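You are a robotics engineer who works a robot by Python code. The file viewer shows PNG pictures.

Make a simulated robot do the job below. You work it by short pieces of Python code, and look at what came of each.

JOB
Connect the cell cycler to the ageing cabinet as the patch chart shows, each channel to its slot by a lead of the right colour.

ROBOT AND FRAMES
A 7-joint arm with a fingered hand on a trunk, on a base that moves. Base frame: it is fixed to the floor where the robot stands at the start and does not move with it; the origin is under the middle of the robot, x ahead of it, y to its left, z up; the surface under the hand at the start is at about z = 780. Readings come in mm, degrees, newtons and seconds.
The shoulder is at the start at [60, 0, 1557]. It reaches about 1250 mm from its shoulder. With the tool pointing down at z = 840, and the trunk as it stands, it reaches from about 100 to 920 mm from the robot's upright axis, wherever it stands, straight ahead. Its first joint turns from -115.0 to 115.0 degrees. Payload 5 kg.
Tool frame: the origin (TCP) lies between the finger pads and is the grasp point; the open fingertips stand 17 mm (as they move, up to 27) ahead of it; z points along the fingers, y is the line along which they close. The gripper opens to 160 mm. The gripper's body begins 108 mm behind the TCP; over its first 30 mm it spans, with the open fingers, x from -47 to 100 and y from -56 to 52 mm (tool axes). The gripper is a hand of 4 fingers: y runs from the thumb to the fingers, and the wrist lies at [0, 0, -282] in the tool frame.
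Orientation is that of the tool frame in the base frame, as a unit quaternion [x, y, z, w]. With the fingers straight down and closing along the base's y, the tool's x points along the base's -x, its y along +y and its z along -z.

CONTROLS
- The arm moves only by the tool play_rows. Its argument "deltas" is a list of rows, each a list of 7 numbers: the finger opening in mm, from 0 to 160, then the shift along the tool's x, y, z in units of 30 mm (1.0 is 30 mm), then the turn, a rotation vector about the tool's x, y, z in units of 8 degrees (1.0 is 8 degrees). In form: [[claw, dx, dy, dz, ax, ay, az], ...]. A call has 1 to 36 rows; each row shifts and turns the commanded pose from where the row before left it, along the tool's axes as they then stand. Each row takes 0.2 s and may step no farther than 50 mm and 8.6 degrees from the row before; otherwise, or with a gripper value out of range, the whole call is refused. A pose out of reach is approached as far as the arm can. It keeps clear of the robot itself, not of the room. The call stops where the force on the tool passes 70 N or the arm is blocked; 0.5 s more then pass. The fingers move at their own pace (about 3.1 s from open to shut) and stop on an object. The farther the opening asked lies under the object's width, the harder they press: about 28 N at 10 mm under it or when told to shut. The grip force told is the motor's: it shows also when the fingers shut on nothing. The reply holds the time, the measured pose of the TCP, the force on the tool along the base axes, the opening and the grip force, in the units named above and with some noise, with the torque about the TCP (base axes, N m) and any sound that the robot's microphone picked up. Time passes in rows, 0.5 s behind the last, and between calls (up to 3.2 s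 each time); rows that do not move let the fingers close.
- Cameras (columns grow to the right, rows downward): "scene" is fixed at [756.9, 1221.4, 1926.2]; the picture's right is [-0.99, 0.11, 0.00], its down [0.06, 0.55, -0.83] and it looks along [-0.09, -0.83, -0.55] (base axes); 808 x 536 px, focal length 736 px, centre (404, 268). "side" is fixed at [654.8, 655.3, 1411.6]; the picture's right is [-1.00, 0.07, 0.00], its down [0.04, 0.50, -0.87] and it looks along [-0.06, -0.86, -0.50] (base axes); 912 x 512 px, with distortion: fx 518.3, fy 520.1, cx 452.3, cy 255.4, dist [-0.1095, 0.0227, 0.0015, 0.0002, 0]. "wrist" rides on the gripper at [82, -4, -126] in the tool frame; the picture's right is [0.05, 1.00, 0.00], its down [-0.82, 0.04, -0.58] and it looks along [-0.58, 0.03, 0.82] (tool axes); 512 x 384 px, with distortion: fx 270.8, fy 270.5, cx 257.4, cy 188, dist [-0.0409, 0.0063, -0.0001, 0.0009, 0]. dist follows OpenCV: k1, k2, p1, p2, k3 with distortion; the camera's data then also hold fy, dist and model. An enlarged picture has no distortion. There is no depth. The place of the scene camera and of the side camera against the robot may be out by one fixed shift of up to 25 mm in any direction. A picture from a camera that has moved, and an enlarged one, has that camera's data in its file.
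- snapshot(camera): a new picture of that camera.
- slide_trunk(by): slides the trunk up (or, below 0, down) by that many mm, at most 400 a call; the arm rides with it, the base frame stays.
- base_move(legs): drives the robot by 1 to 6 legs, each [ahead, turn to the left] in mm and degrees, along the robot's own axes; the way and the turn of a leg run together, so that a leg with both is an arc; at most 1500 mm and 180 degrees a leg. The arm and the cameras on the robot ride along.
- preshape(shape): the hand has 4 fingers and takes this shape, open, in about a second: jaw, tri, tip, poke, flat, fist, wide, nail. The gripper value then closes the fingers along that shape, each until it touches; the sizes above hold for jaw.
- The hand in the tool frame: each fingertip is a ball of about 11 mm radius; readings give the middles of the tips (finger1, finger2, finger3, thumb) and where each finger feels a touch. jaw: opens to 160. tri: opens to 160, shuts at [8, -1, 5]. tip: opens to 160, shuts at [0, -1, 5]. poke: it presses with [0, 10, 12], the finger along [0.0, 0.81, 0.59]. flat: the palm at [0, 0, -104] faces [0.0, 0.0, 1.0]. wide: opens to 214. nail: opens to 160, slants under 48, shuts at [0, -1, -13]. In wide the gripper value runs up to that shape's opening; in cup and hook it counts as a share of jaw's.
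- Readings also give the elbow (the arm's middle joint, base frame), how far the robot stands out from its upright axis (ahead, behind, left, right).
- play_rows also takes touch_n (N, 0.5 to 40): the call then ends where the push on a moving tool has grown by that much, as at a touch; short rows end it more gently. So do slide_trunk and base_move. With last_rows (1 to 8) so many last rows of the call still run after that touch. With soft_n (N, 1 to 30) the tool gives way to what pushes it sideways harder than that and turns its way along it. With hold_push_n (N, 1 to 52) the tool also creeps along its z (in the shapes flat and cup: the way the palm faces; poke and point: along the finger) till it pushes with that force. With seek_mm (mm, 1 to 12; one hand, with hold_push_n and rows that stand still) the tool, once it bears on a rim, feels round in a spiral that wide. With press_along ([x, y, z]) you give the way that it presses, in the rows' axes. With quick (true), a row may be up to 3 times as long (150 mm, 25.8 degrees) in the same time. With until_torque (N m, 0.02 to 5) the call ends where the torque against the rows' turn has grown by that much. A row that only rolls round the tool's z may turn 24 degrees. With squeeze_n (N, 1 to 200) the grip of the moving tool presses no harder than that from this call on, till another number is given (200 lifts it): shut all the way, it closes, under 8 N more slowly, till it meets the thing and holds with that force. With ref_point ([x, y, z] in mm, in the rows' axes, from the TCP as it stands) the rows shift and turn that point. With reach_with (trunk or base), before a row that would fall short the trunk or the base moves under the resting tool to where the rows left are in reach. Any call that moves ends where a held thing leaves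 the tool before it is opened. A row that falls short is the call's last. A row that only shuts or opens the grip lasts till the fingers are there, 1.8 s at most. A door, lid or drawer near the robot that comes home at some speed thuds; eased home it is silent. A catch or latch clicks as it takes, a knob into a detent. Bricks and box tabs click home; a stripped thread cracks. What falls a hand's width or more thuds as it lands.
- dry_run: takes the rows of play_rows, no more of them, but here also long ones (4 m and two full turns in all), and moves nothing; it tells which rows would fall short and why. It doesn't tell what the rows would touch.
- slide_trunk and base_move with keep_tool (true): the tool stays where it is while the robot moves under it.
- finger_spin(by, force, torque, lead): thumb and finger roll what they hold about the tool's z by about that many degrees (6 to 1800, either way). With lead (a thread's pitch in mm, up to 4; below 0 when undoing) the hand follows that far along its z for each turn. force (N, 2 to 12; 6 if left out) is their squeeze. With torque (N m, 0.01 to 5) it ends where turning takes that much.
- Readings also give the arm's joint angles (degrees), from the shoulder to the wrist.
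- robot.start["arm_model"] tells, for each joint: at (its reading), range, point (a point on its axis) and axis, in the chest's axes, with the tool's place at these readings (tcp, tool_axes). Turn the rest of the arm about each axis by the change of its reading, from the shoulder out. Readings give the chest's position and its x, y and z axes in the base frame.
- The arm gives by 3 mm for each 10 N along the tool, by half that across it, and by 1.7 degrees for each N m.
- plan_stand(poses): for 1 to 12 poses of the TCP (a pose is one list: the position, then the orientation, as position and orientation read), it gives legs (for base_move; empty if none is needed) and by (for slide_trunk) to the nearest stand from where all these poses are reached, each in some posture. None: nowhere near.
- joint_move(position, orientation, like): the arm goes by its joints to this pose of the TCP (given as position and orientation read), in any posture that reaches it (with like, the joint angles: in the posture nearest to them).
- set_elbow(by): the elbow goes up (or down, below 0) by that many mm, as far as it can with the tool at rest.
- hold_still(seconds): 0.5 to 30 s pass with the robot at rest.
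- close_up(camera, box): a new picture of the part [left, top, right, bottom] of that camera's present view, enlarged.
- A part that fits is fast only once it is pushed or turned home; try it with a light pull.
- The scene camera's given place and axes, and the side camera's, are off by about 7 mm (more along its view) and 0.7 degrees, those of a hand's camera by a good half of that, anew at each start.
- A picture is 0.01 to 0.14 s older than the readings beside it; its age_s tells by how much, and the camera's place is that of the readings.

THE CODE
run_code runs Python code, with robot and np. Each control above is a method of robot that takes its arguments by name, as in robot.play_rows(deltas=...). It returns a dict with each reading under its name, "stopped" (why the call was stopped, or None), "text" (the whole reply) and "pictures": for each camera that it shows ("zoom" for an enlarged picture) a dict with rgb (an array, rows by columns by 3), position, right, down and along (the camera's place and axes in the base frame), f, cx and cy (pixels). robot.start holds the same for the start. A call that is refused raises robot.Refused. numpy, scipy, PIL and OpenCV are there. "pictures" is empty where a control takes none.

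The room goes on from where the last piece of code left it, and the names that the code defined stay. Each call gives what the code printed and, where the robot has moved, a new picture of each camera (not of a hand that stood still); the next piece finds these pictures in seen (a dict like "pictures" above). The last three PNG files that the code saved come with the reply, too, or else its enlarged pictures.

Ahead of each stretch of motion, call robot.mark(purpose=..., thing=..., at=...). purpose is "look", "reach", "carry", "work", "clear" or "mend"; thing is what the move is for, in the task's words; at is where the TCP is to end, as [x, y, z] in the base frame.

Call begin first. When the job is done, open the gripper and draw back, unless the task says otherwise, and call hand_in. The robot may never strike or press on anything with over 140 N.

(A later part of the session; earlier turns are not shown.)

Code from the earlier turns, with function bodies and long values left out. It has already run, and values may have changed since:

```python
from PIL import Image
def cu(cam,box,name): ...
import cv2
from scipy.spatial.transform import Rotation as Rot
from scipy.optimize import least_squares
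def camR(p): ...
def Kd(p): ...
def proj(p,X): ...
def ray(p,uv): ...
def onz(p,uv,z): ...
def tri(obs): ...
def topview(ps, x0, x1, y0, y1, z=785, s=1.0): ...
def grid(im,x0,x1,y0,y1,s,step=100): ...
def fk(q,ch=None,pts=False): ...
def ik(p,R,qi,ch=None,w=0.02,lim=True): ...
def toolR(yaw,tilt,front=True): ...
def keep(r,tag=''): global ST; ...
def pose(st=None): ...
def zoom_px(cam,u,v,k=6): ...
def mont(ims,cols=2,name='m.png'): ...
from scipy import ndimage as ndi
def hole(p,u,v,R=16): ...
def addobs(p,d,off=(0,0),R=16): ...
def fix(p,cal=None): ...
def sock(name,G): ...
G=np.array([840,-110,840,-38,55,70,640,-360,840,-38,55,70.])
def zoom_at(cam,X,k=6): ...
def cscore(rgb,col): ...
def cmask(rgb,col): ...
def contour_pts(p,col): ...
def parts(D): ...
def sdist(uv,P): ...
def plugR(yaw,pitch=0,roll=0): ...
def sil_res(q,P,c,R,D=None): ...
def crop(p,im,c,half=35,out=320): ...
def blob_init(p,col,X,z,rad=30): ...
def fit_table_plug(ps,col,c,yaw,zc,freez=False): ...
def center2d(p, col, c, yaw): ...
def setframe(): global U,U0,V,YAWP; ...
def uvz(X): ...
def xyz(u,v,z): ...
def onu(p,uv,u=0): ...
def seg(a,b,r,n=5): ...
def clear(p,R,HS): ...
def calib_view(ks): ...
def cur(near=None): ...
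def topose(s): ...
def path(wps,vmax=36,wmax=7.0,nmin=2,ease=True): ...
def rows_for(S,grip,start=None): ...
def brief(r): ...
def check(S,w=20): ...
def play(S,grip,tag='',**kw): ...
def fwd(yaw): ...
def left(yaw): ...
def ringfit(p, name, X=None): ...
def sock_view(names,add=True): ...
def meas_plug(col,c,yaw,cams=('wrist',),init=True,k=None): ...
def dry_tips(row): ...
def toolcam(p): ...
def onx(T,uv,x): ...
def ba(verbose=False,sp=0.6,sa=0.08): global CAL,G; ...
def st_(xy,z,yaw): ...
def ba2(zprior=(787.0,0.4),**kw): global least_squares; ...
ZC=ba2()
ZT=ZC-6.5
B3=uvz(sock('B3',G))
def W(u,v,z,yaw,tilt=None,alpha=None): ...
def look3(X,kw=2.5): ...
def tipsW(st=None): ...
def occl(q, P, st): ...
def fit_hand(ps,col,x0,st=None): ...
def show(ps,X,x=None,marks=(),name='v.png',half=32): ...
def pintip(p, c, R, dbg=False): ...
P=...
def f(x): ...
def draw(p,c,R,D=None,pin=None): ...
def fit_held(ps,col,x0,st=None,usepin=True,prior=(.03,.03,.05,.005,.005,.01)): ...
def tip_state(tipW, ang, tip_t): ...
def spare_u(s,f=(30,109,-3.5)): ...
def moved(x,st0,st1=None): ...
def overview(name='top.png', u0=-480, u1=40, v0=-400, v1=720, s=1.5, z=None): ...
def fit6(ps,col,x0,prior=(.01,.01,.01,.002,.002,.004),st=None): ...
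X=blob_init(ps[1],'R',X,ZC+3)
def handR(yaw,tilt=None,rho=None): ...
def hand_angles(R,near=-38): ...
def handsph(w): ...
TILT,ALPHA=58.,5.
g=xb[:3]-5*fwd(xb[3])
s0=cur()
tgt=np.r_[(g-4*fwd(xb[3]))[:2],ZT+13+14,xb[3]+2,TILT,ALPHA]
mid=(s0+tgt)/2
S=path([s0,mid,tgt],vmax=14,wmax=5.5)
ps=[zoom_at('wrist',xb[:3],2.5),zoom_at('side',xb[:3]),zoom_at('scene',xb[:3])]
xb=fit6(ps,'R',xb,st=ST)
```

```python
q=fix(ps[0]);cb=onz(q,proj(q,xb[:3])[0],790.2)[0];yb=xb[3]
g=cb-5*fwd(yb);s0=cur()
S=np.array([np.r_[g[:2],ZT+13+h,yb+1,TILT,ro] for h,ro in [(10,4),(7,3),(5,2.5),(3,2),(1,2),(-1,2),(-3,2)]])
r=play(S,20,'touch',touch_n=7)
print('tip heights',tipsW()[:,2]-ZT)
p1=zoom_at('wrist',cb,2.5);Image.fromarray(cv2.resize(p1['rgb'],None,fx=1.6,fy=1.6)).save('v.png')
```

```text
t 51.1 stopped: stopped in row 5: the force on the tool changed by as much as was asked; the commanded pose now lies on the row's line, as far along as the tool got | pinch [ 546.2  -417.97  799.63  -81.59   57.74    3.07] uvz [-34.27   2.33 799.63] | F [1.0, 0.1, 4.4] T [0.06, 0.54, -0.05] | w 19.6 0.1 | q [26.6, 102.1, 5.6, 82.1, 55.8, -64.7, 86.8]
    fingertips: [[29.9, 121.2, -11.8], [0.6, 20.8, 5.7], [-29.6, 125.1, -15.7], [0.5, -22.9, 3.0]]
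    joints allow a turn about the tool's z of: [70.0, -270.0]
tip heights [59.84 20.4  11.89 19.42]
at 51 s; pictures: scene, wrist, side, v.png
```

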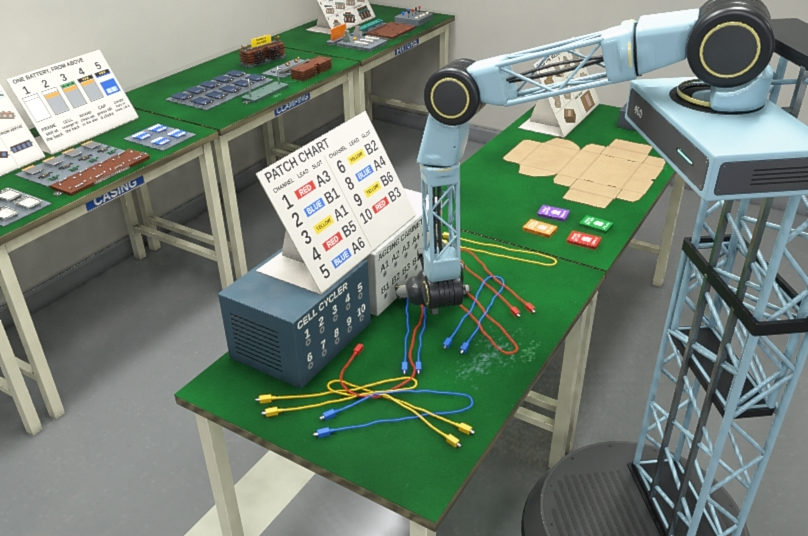

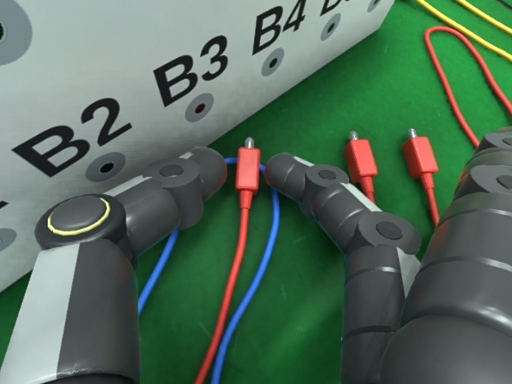

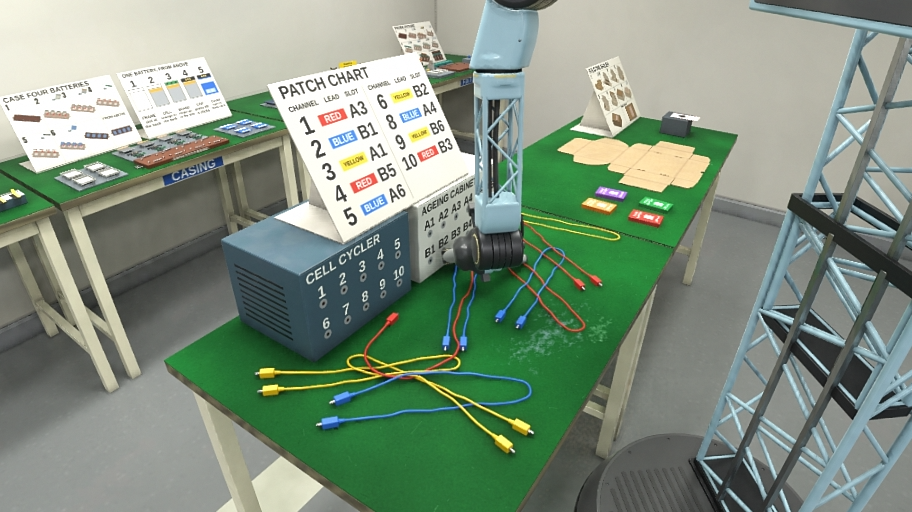

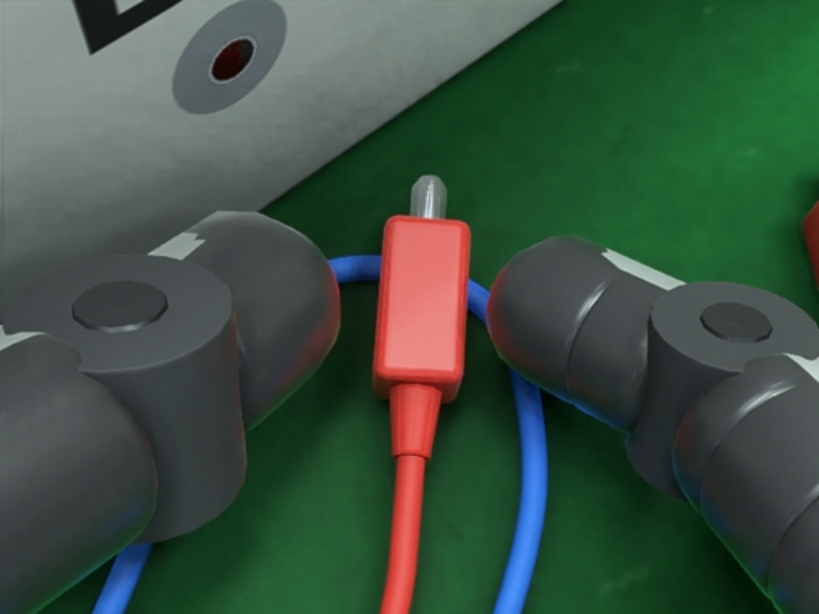

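```python
s0=cur()
S=np.array([s0+np.r_[0,0,-h,0,0,0] for h in (1.5,3,4.5,6,7.5)])
r=play(S,20,'press',touch_n=11)
print('tip heights',tipsW()[:,2]-ZT)
```

```text
t 52.8 stopped: stopped in row 5: the force on the tool changed by as much as was asked; the commanded pose now lies on the row's line, as far along as the tool got | pinch [ 545.97 -419.68  797.53  -81.58   57.76    3.72] uvz [-33.41   0.84 797.53] | F [0.3, 0.1, 6.2] T [0.07, 0.79, -0.09] | w 20.5 0.0 | q [26.6, 102.3, 5.5, 81.6, 56.2, -64.5, 85.9]
    fingertips: [[29.9, 121.2, -11.8], [0.6, 20.8, 5.7], [-30.3, 125.4, -16.0], [0.5, -22.9, 3.0]]
    joints allow a turn about the tool's z of: [60.0, -270.0]
tip heights [59.11 18.54 10.8  17.06]
at 53 s; pictures: scene, wrist, side
```

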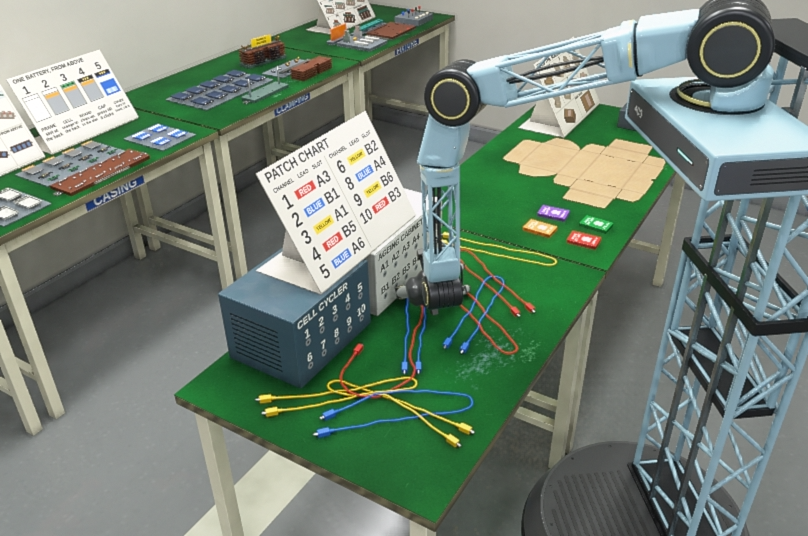

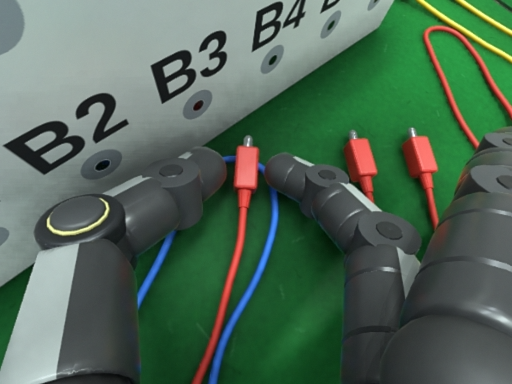

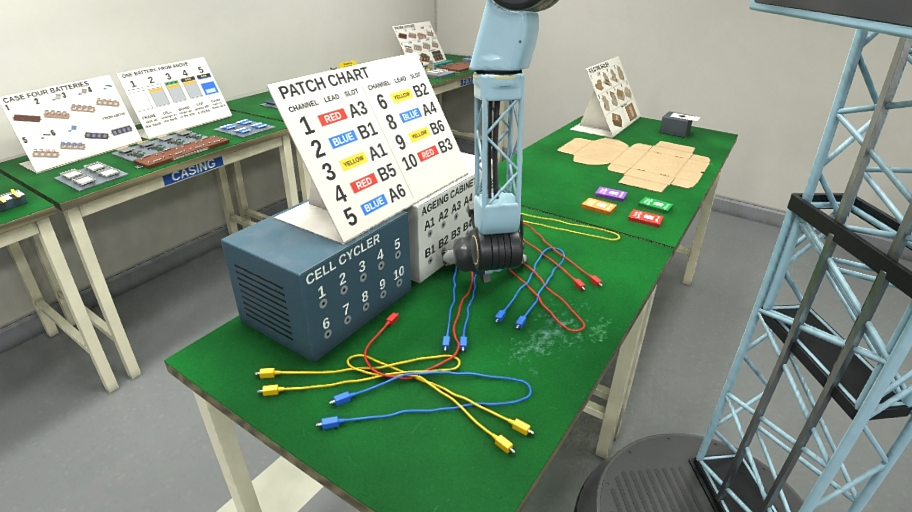

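```python
s0=cur()
S=np.array([s0+np.r_[0,0,0.6-1.25*k,0,0,0.55*k] for k in (1,2,3,4,5)])
r=play(S,20,'roll',touch_n=4)
print('tip heights',tipsW()[:,2]-ZT)
r=keep(robot.play_rows(deltas=[[0,0,0,0,0,0,0]]*3,squeeze_n=5),'close');brief(r)
print('tip heights',tipsW()[:,2]-ZT)
p1=zoom_at('wrist',cb,3);Image.fromarray(cv2.resize(p1['rgb'],None,fx=1.6,fy=1.6)).save('v.png')
```

```text
t 53.9 stopped: stopped in row 3: the force on the tool changed by as much as was asked; the commanded pose now lies on the row's line, as far along as the tool got | pinch [ 545.63 -418.17  797.52  -81.66   57.59    4.22] uvz [-34.59   1.83 797.52] | F [0.3, 0.3, 3.3] T [0.04, 0.45, -0.09] | w 19.9 0.0 | q [26.5, 102.2, 5.7, 81.5, 56.9, -64.4, 85.1]
    fingertips: [[29.9, 121.2, -11.8], [0.6, 20.8, 5.7], [-29.9, 124.3, -14.5], [0.5, -22.9, 3.0]]
    joints allow a turn about the tool's z of: [70.0, -270.0]
tip heights [60.11 18.71 11.44 16.85]
t 55.6 stopped: None | pinch [ 543.69 -417.48  799.22  -82.18   57.56    4.3 ] uvz [-36.56   1.19 799.22] | F [-3.0, 2.1, 5.6] T [0.1, 0.84, -0.23] | w 8.5 5.1 | q [26.6, 102.2, 5.8, 81.5, 57.2, -64.5, 85.1]
    mean force: [-1.18, 1.73, 6.01]
    fingertips: [[29.0, 105.8, -1.1], [0.3, 15.0, 6.3], [-29.7, 122.8, -12.3], [-0.2, -17.3, 3.9]]
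    touch: [-, [-0.2, 7.0, 7.3], -, [-2.4, -6.6, 4.5]]
    joints allow a turn about the tool's z of: [70.0, -270.0]
tip heights [54.35 19.43 12.22 17.87]
at 56 s; pictures: scene, wrist, side, v.png
```

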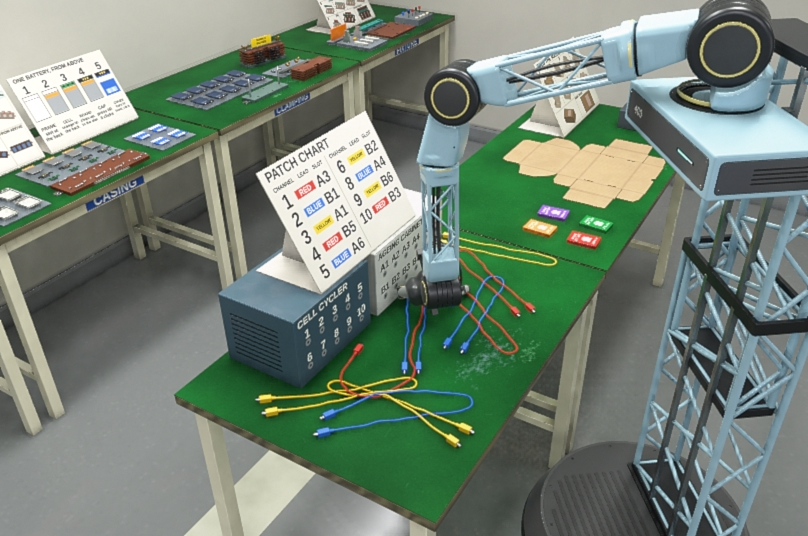

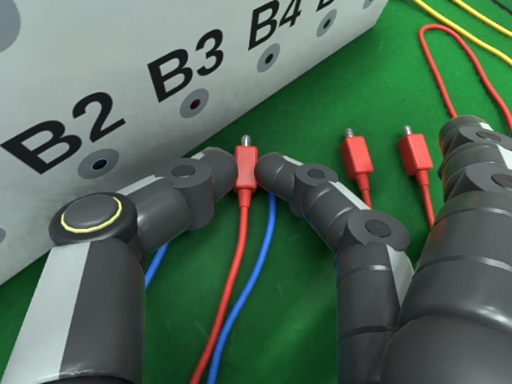

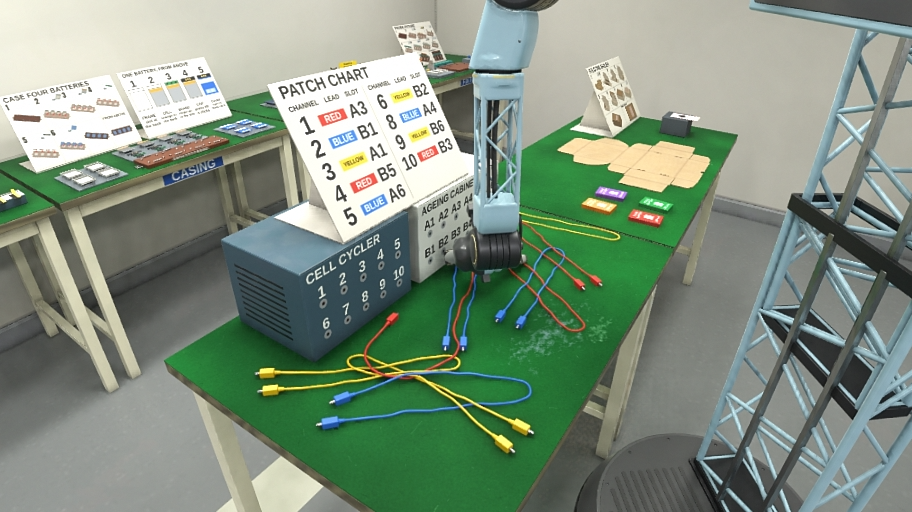

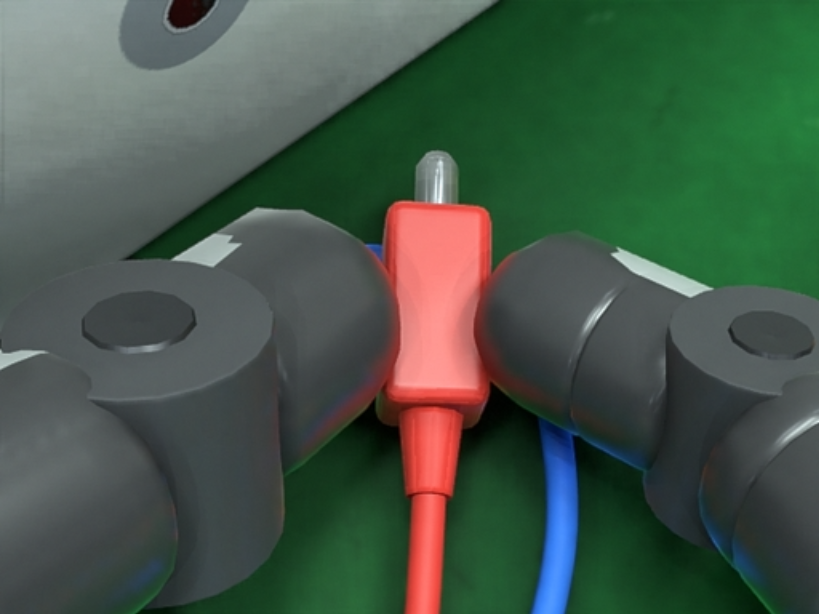

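```python
robot.mark(purpose='carry',thing='red lead plug to slot B3',at=(sock('B3',G)-18*U).tolist())
st0=ST;s0=cur();a=uvz(s0[:3])
xh=np.r_[cb+[0,0,1],yb,6,0]
tgt=W(-39,B3[1]+1,B3[2]+8,YAWP-1,54,2)
S=path([s0,W(a[0]-3,a[1]+1,a[2]+14,s0[3]+4,57,4),W(-45,6,826,YAWP-18,55,3),tgt],vmax=12,wmax=5);print(len(S),check(S),spare_u(S[-1],(30,106,-1)))
r=play(S,0,'carry')
def look_held(col,x0,k=3.2):
    ps=[zoom_at('wrist',x0[:3]+4*fwd(x0[3]),k),zoom_at('side',x0[:3]),zoom_at('scene',x0[:3])]
    x,tip=fit_held(ps,col,x0);return ps,x,tip
if not r['stopped']:
    ps,x1,tip=look_held('R',moved(xh,st0))
    ims=sock_view(['B2','B3','B4','A3'],add=False)
    show([zoom_at('wrist',x1[:3]+10*U,2.4)]+ps[1:],x1[:3]+10*U,x1,[sock('B3',G)],half=32)
```

```text
12 [ 8.38 75.63  5.1 ] -16.716095326762684
t 58.5 stopped: None | pinch [ 546.81 -413.69  827.43  -38.17   55.11    1.32] uvz [-36.4    6.1  827.43] | F [0.2, -0.1, 0.2] T [-0.01, -0.01, -0.07] | w 8.6 4.9 | q [26.3, 99.7, -11.8, 97.8, 5.5, -70.5, 104.6]
    fingertips: [[30.0, 100.0, 2.0], [-0.4, 14.0, 6.8], [-30.7, 100.7, 2.7], [-0.2, -17.3, 3.9]]
    touch: [-, [-2.6, 5.4, 8.0], -, [-1.9, -5.8, 4.6]]
    joints allow a turn about the tool's z of: [130.0, -70.0]
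held: centre [-33.6    5.69 821.26] yaw/pitch/roll [ -1.47 -10.17   8.15] tip [-11.46   5.12 817.28] pin r,e 1.94 0.13 pin res [0.09 0.42] n [322, 0, 5] res 0.094
B2 [ 0.    0.11 -1.53] r 3.23 e 0.02
B3 [ 0.   -0.03 -1.38] r 3.22 e 0.03
B4 [ 0.   -0.09 -1.27] r 3.22 e 0.03
A3 [ 0.    0.03 -1.16] r 3.25 e 0.02
at 59 s; pictures: scene, wrist, side, v.png
```

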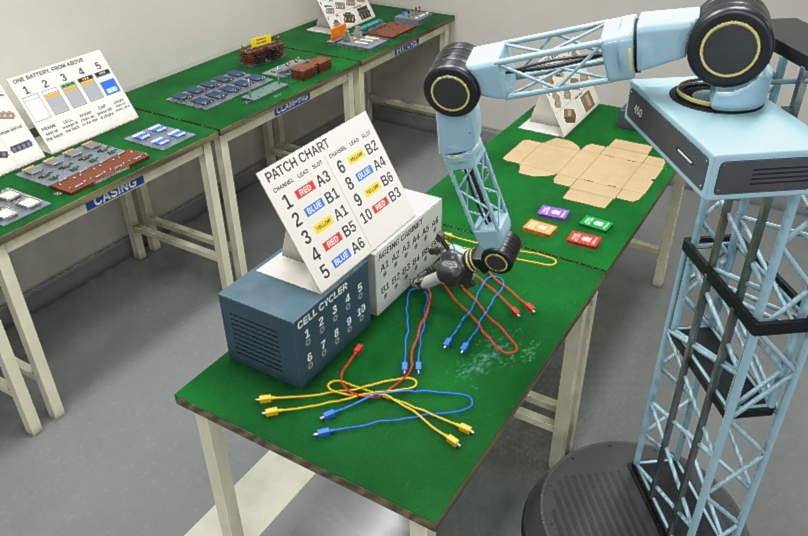

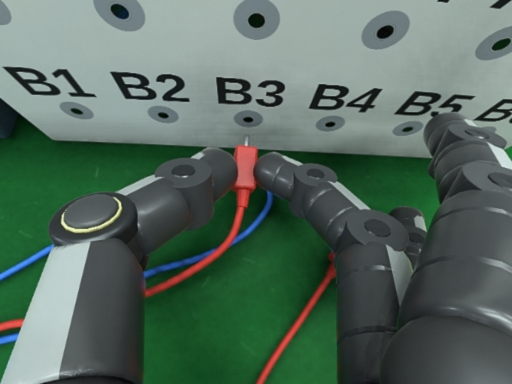

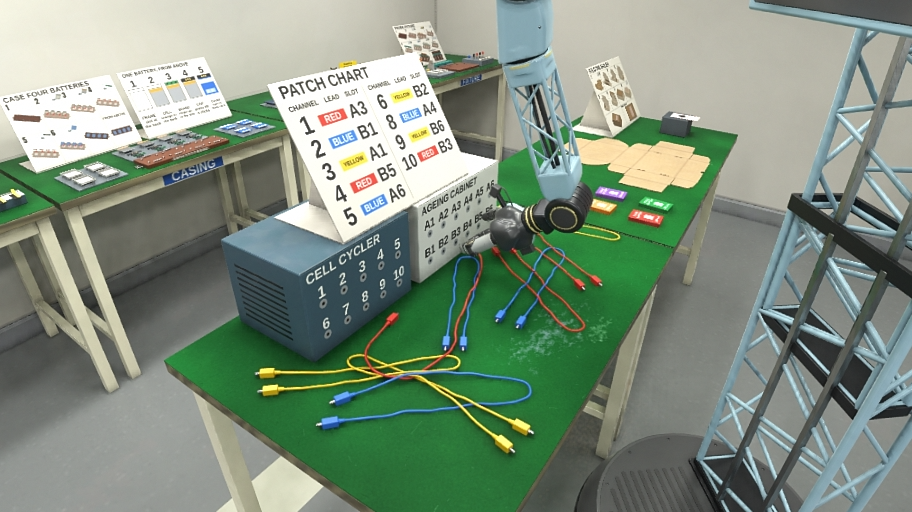

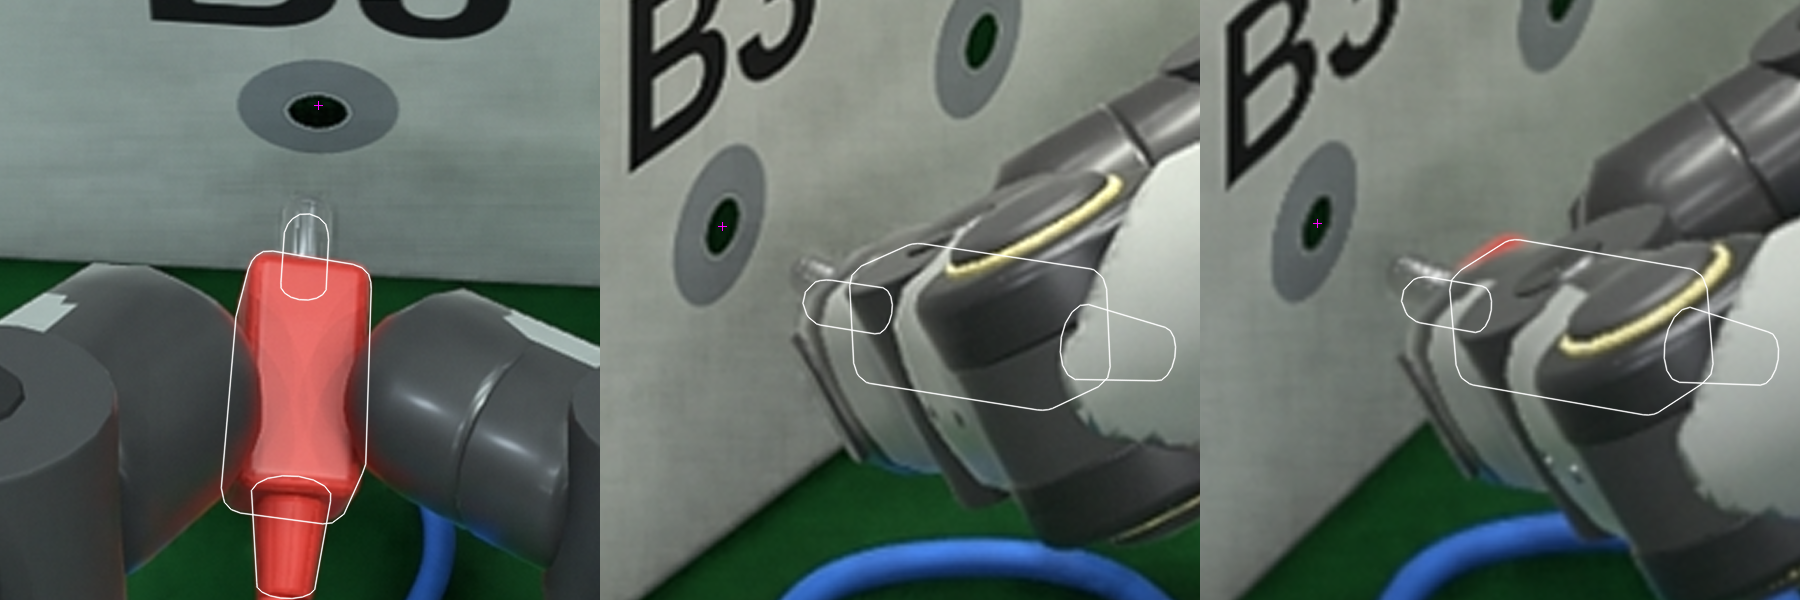

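```python
def pin_edges(p,Xc,ax,rng=3.0,side_len=3.0):
    # centre of the pin's round end in picture p, by edge strength along its outline; Xc: guess (3D), ax: pin direction
    q=fix(p);k=q['f']/((Xc-q['position'])@q['along']);c0=proj(q,Xc)[0];d=proj(q,Xc+ax)[0]-c0;d/=np.linalg.norm(d);n=np.array([-d[1],d[0]])
    im=ndi.gaussian_filter(p['rgb'].astype(np.float32),(max(.7,.08*k),)*2+(0,));gy,gx=np.gradient(im,axis=(0,1))
    th=np.radians(np.arange(-90,91,10));N=np.outer(np.cos(th),d)+np.outer(np.sin(th),n);O=2.5*N
    ls=np.arange(.5,side_len+.1,.5)
    for sg in(-1,1): O=np.r_[O,sg*2.5*n-np.outer(ls,d)];N=np.r_[N,np.tile(sg*n,(len(ls),1))]
    def score(C):
        P=C[:,None]+O[None]*k;co=[P[...,1].ravel(),P[...,0].ravel()]
        g=np.sqrt(sum((ndi.map_coordinates(gx[...,i],co,order=1).reshape(P.shape[:2])*N[:,0]+ndi.map_coordinates(gy[...,i],co,order=1).reshape(P.shape[:2])*N[:,1])**2 for i in range(3)))
        return np.minimum(g*k/60,1).mean(1)
    a=np.arange(-rng,rng+.01,.1);C=c0+k*np.stack(np.meshgrid(a,a),-1).reshape(-1,2);sc=score(C);i=np.argmax(sc)
    return C[i],float(sc[i])
pw=zoom_at('wrist',x1[:3]+10*U,2.4);show([pw]+ps[1:],x1[:3]+10*U,None,[],half=32)
clicks=[(307,224),(214,276),(208,276)];P3=[pw]+ps[1:]
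Xc,e=tri([(fix(p['big']),c_) for p,c_ in zip(P3,clicks)]);print('clicked',uvz(Xc),e)
P3=[zoom_at('wrist',Xc,5)]+ps[1:]
det=[pin_edges(p,Xc,U,1.5,3 if i==0 else .5) for i,p in enumerate(P3)]
Xd,e=tri([(fix(p),d_[0]) for p,d_ in zip(P3,det)]);print('edges',uvz(Xd),e,[d_[1] for d_ in det])
def show_pin(P3,Xd,name='v.png',half=12,marks=()):
    out=[]
    show(P3,Xd,None,marks,name,half)
    for p in P3:
        q=fix(p['big']);im=p['big']['rgb'].copy();u,v=proj(q,Xd)[0];k=q['f']/((Xd-q['position'])@q['along'])
        for t in np.radians(np.arange(0,360,20)): cv2.circle(im,(int(round(u+2.5*k*np.cos(t))),int(round(v+2.5*k*np.sin(t)))),2,(255,0,255),-1)
        out.append(im)
    mont(out,3,name)
show_pin(P3,Xd,half=16)
```

```text
clicked [-12.68   5.36 820.22] [0.9917575902708703, 0.40881651397130664, 0.6512084118078005]
edges [-12.98   5.1  819.55] [0.40644191900042353, 0.48376011194262997, 0.8277885170953954] [0.7490981406301135, 0.37497411410516207, 0.45179893992466225]
at 59 s; pictures: v.png
```

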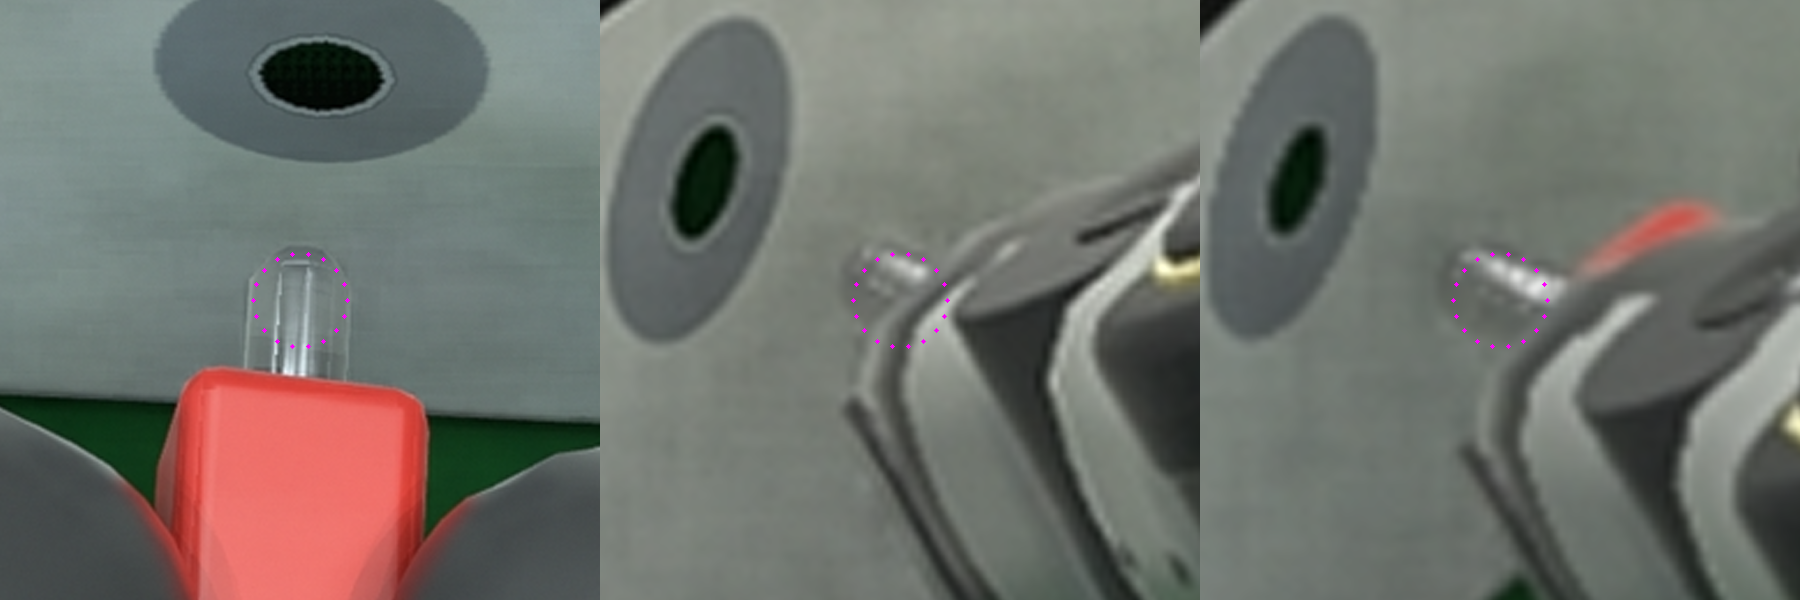

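```python
Xd=xyz(-12.7,5.2,820.2);hole_=np.array([-0.4,4.4,821.9])
tp,tR=pose();tip_t=tR.T@(Xd+2.5*U-tp)
s0=cur();ang=s0[3:]+[-1.5,0,0]
S=[tip_state(xyz(*(hole_+[u,0,0])),ang,tip_t) for u in (-5,-2,0,1.5,3,4.5)]
r=play(S,0,'feed',touch_n=3.5)
def tipnow(): tp,tR=pose();return tp+tR@tip_t
print('tip by kinematics',uvz(tipnow())-hole_)
X=sock('B3',G)-6*U;P3=[zoom_at('wrist',X,3),zoom_at('side',X),zoom_at('scene',X)];show(P3,X,None,[],half=22)
```

```text
t 60.3 stopped: stopped in row 6: the held thing left the tool; the commanded pose is now the measured one | pinch [ 557.04 -421.28  828.73  -39.6    55.16    1.39] uvz [-23.66   6.33 828.73] | F [0.0, 0.6, 0.1] T [-0.01, 0.02, 0.02] | w 0.1 2.5 | q [26.4, 99.1, -11.3, 96.7, 6.8, -68.7, 104.1]
    fingertips: [[29.8, 122.7, -13.0], [-0.4, 8.7, 6.9], [-30.4, 123.7, -14.1], [-0.5, -11.6, 4.3]]
    joints allow a turn about the tool's z of: [130.0, -80.0]
tip by kinematics [ 2.91  0.37 -0.37]
at 60 s; pictures: scene, wrist, side, v.png
```

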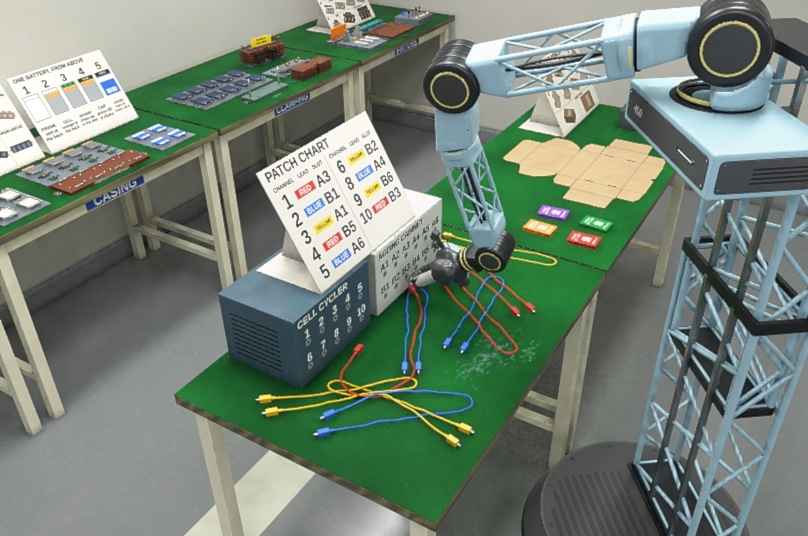

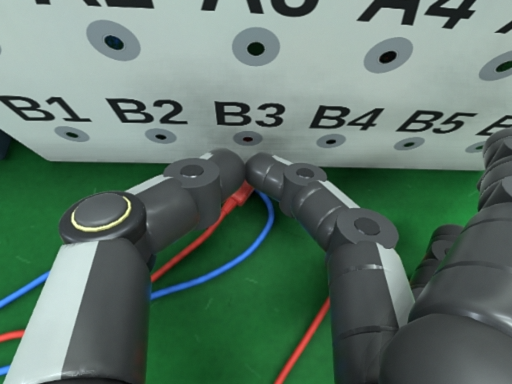

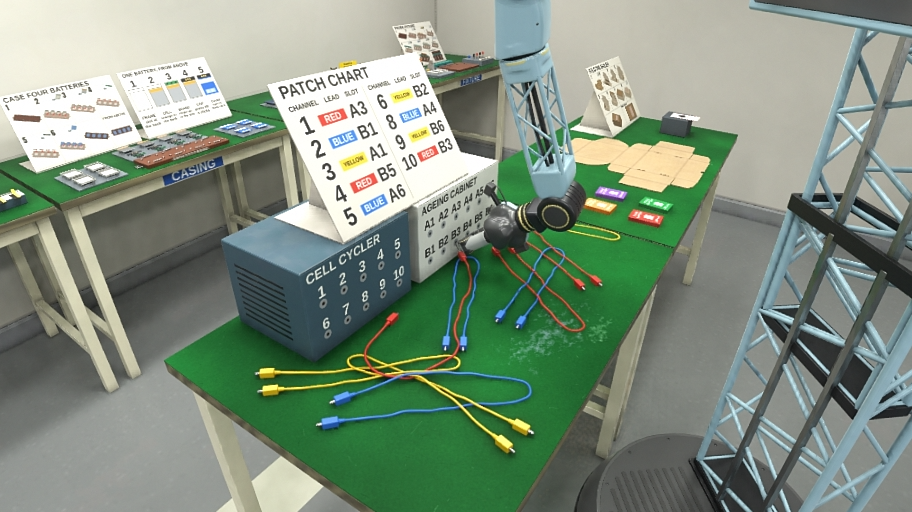

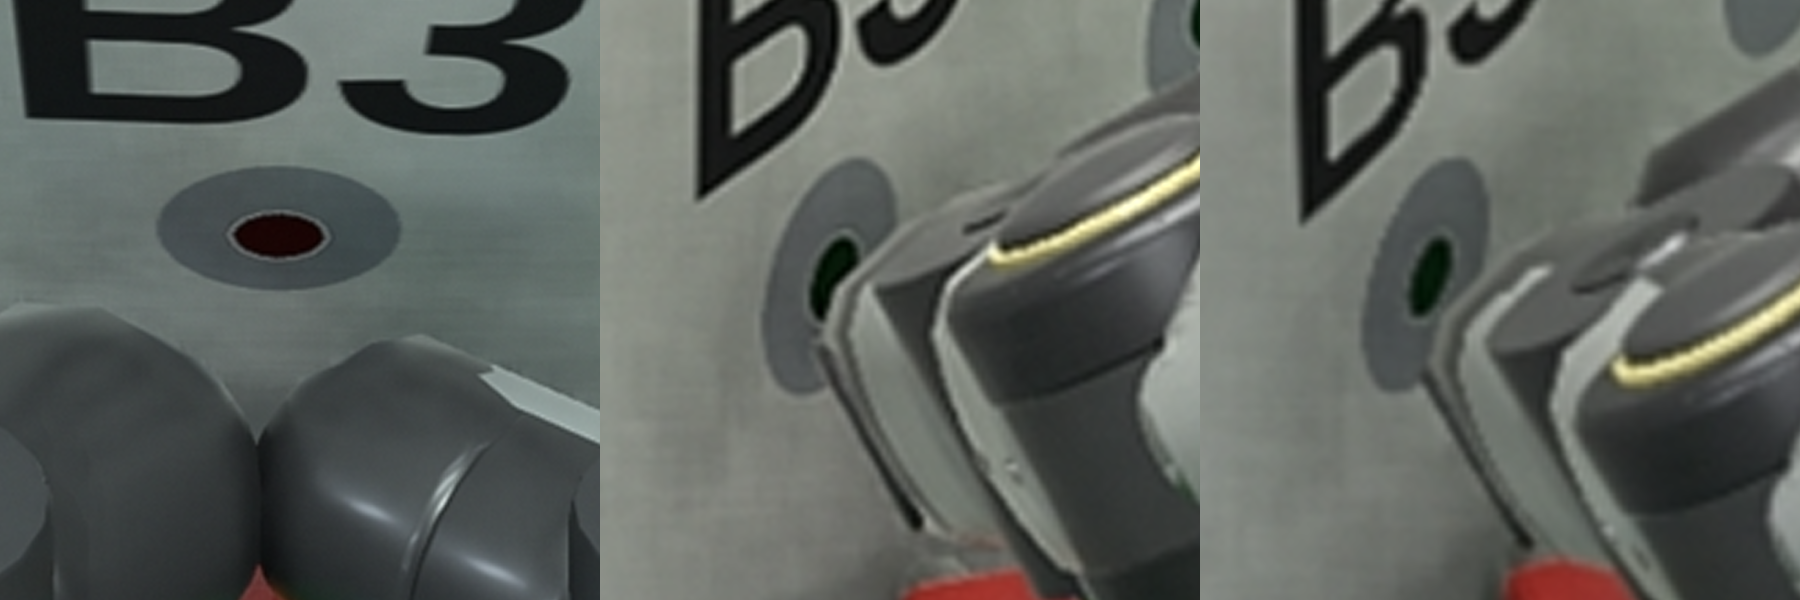

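```python
X=xyz(-25,8,ZC+2);ps=[zoom_at('wrist',X,3),zoom_at('side',X),zoom_at('scene',X)]
X=blob_init(ps[1],'R',X,ZC+2)
xb=fit6(ps,'R',np.r_[X,YAWP-48,0,0],st=ST)
show(ps,xb[:3],xb,half=45)
def gapw(p):
    q=fix(p);tp,tR=pose(p['st']);X=tp+tR@np.array([0,0,5.5]);u,v=proj(q,X)[0];m=cmask(p['rgb'],'R')>20
    return min(m[int(v)+d,int(u)-60:int(u)+60].sum() for d in range(-25,25))*((X-q['position'])@q['along'])/q['f']
try: print([round(gapw(p),2) for p in P])
except Exception as e: print(e)
```

```text
fit6 [-19.98   7.3  792.21] above flat 5.1 yaw,pitch,roll [-35.7    3.16   1.96] [148, 222, 143] 0.056
only integers, slices (`:`), ellipsis (`...`), numpy.newaxis (`None`) and integer or boolean arrays are valid indices
at 60 s; pictures: v.png
```

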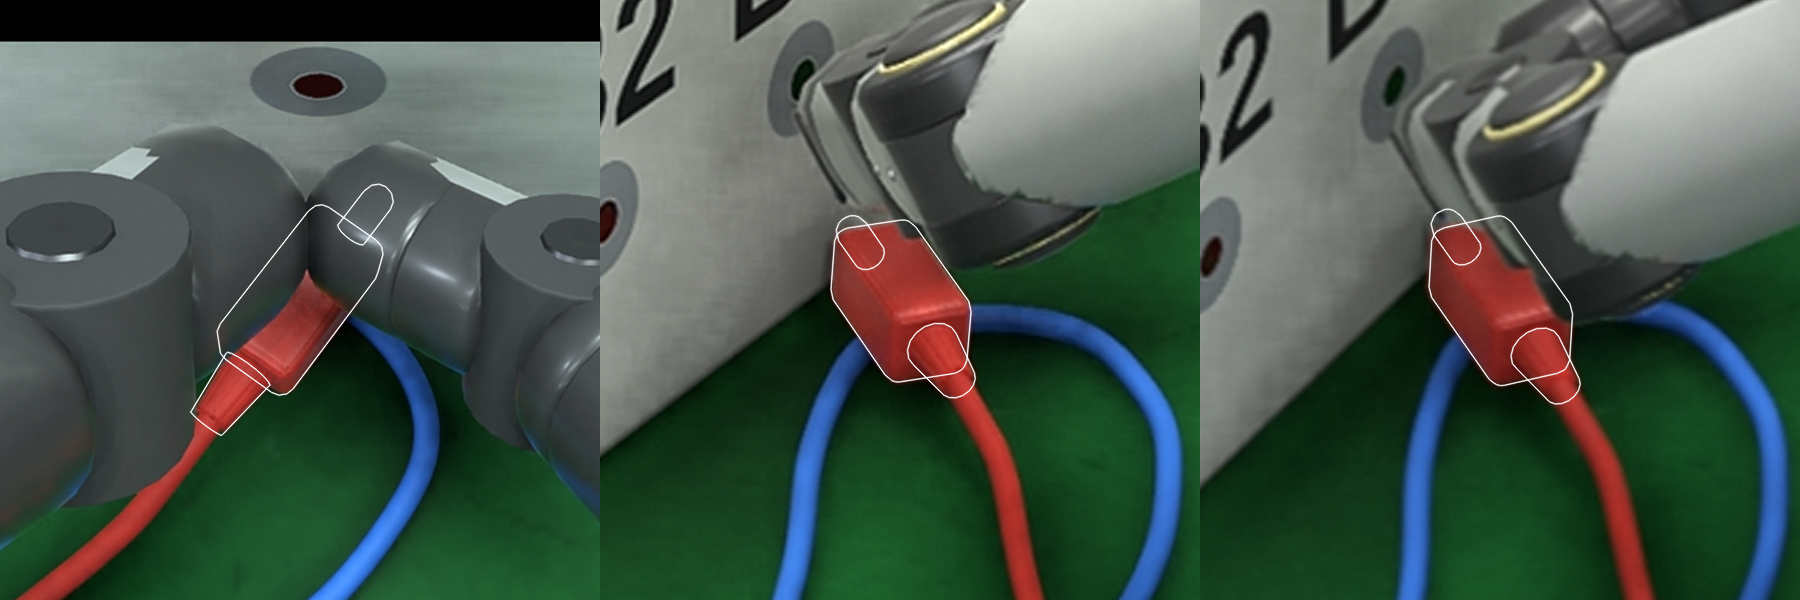

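```python
def local_top(ps,c,half=70,s=5,z=None):
    z=ZT+2 if z is None else z;a=uvz(c);n=int(2*half*s)
    UU,VV=np.meshgrid(a[0]+half-(np.arange(n)+.5)/s,a[1]+half-(np.arange(n)+.5)/s,indexing='ij')
    P_=(UU.reshape(-1,1)+U0)*U+VV.reshape(-1,1)*V+[0,0,z];out=[]
    for p in ps:
        uv=proj(fix(p),P_).astype(np.float32);out.append(cv2.remap(p['rgb'],uv[:,0].reshape(n,n),uv[:,1].reshape(n,n),cv2.INTER_CUBIC))
    px=lambda X:(int(round((a[1]+half-uvz(X)[1])*s)),int(round((a[0]+half-uvz(X)[0])*s)))
    return out,px
FT={'open':np.array([[30,124,-14.],[0,20,5.7],[-30,124,-14],[0,-22,4]]),'shut':np.array([[30,103,0.],[0,15,7],[-30,103,0],[0,-17,3.8]])}
def feet(s,which='open'):
    p,R=topose(s);f=FT[which]
    return [p+R@x for x in (f[1],f[1]+[-6.2,-1.5,12.5],f[3],f[3]+[-7.1,-3.5,13.7],f[2],f[2]+[-13,-16,-18])]
g=xb[:3]-6.5*fwd(xb[3])
ims,px=local_top([zoom_at('side',g-30*U,5),dict(robot.snapshot(camera='wrist')['pictures']['wrist'],cam='wrist',st=ST)],g-45*U-35*V,half=90,s=4.5)
for im in ims:
    for yaw,colr in((-20,(255,255,255)),):
        F=feet(np.r_[g[:2],ZT+16,YAWP+yaw,42,7])
        for X,r_ in zip(F,(10.5,1,13,1,11,1)): cv2.circle(im,px(X),int(r_*4.5),colr,1)
        print([ (uvz(X)-[0,0,ZT]).round(1) for X in F])
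mont(ims,2,'v.png')
```

```text
[array([-31.7,  -7.7,  18.1]), array([-28.3,  -9.1,   4.5]), array([-18.5,  32. ,  14.2]), array([-14.3,  32.2,  -1. ]), array([-100.6,  -93.2,   25.3]), array([-115.4,  -70.3,   28. ])]
[array([-31.7,  -7.7,  18.1]), array([-28.3,  -9.1,   4.5]), array([-18.5,  32. ,  14.2]), array([-14.3,  32.2,  -1. ]), array([-100.6,  -93.2,   25.3]), array([-115.4,  -70.3,   28. ])]
at 60 s; pictures: v.png
```

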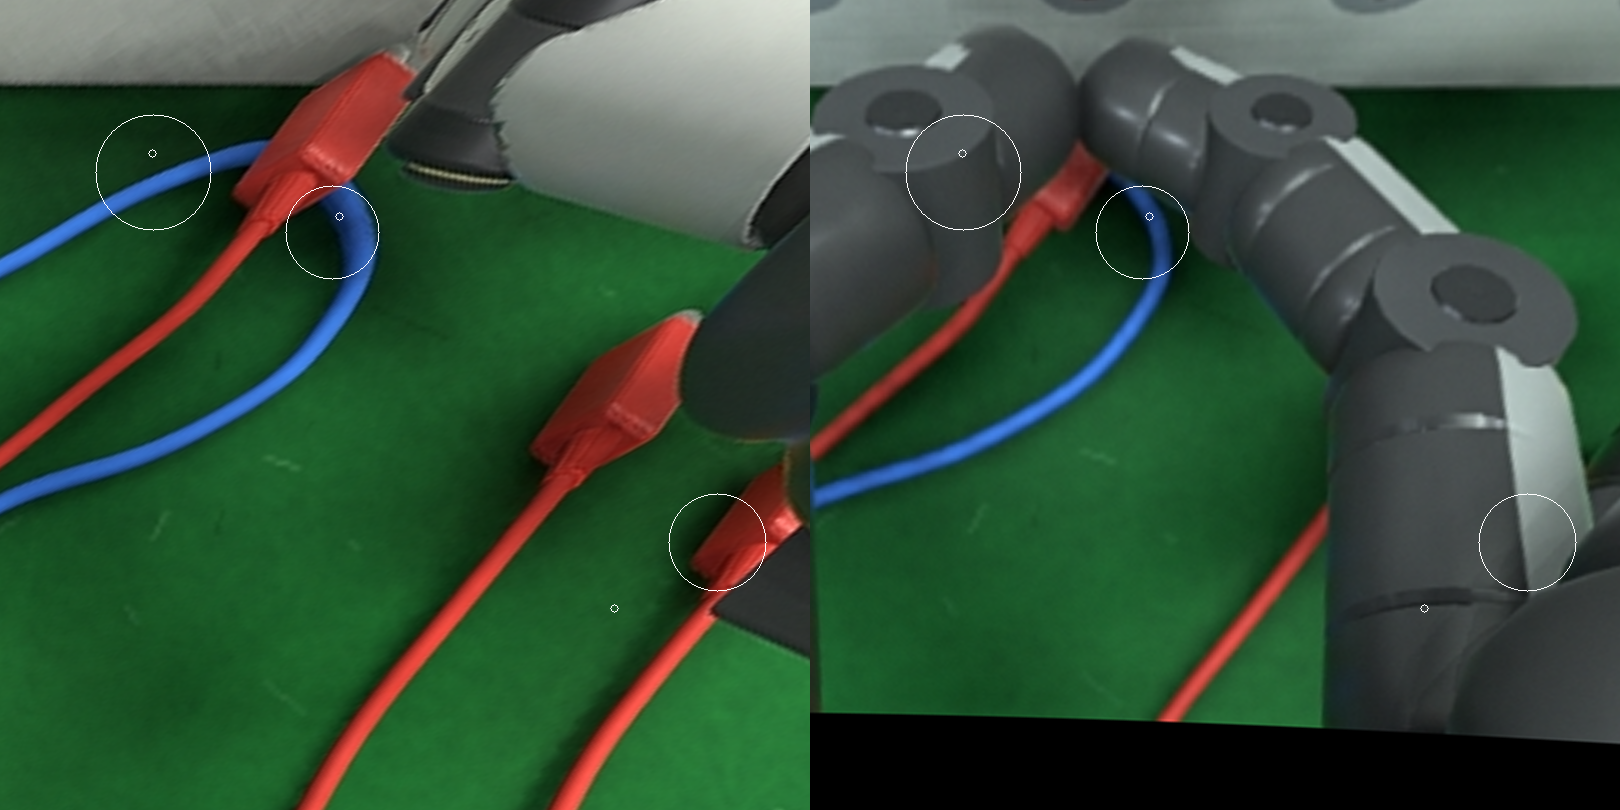

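```python
robot.mark(purpose='mend',thing='red lead plug that slipped out',at=xyz(-76,-8,795).tolist())
s0=cur();tgt=np.r_[g[:2],ZT+30,YAWP-20,38,5]
S=path([s0,np.r_[xyz(-28,11,822),YAWP-11,46,3],tgt],vmax=10,wmax=5);print(len(S),check(S))
r=play(S,22,'down',squeeze_n=3.5);print(tgt-cur())
p=zoom_at('wrist',xb[:3],3);x_=fit6([p],'R',xb,st=ST,prior=(.01,.01,2,.002,.1,.1));show([p],x_[:3],x_,half=35)
```

```text
8 [ 3.87 28.84 14.24]
t 62.4 stopped: None | pinch [ 557.91 -417.3   811.32  -57.56   38.04    5.15] uvz [-25.4   10.01 811.32] | F [-0.4, 0.4, -0.2] T [-0.02, 0.01, -0.02] | w 23.8 0.1 | q [24.3, 92.4, -6.9, 94.0, 28.2, -39.6, 96.5]
    fingertips: [[30.7, 124.6, -15.0], [-0.8, 22.0, 6.0], [-29.8, 124.9, -14.7], [0.0, -23.6, 3.8]]
    joints allow a turn about the tool's z of: [140.0, -130.0]
[ 0.78  0.78 -0.74 -0.06 -0.04 -0.15]
fit6 [-18.69   6.13 791.38] above flat 4.3 yaw,pitch,roll [-35.99   3.43  -0.5 ] [272] 0.029
at 62 s; pictures: scene, wrist, side, v.png
```

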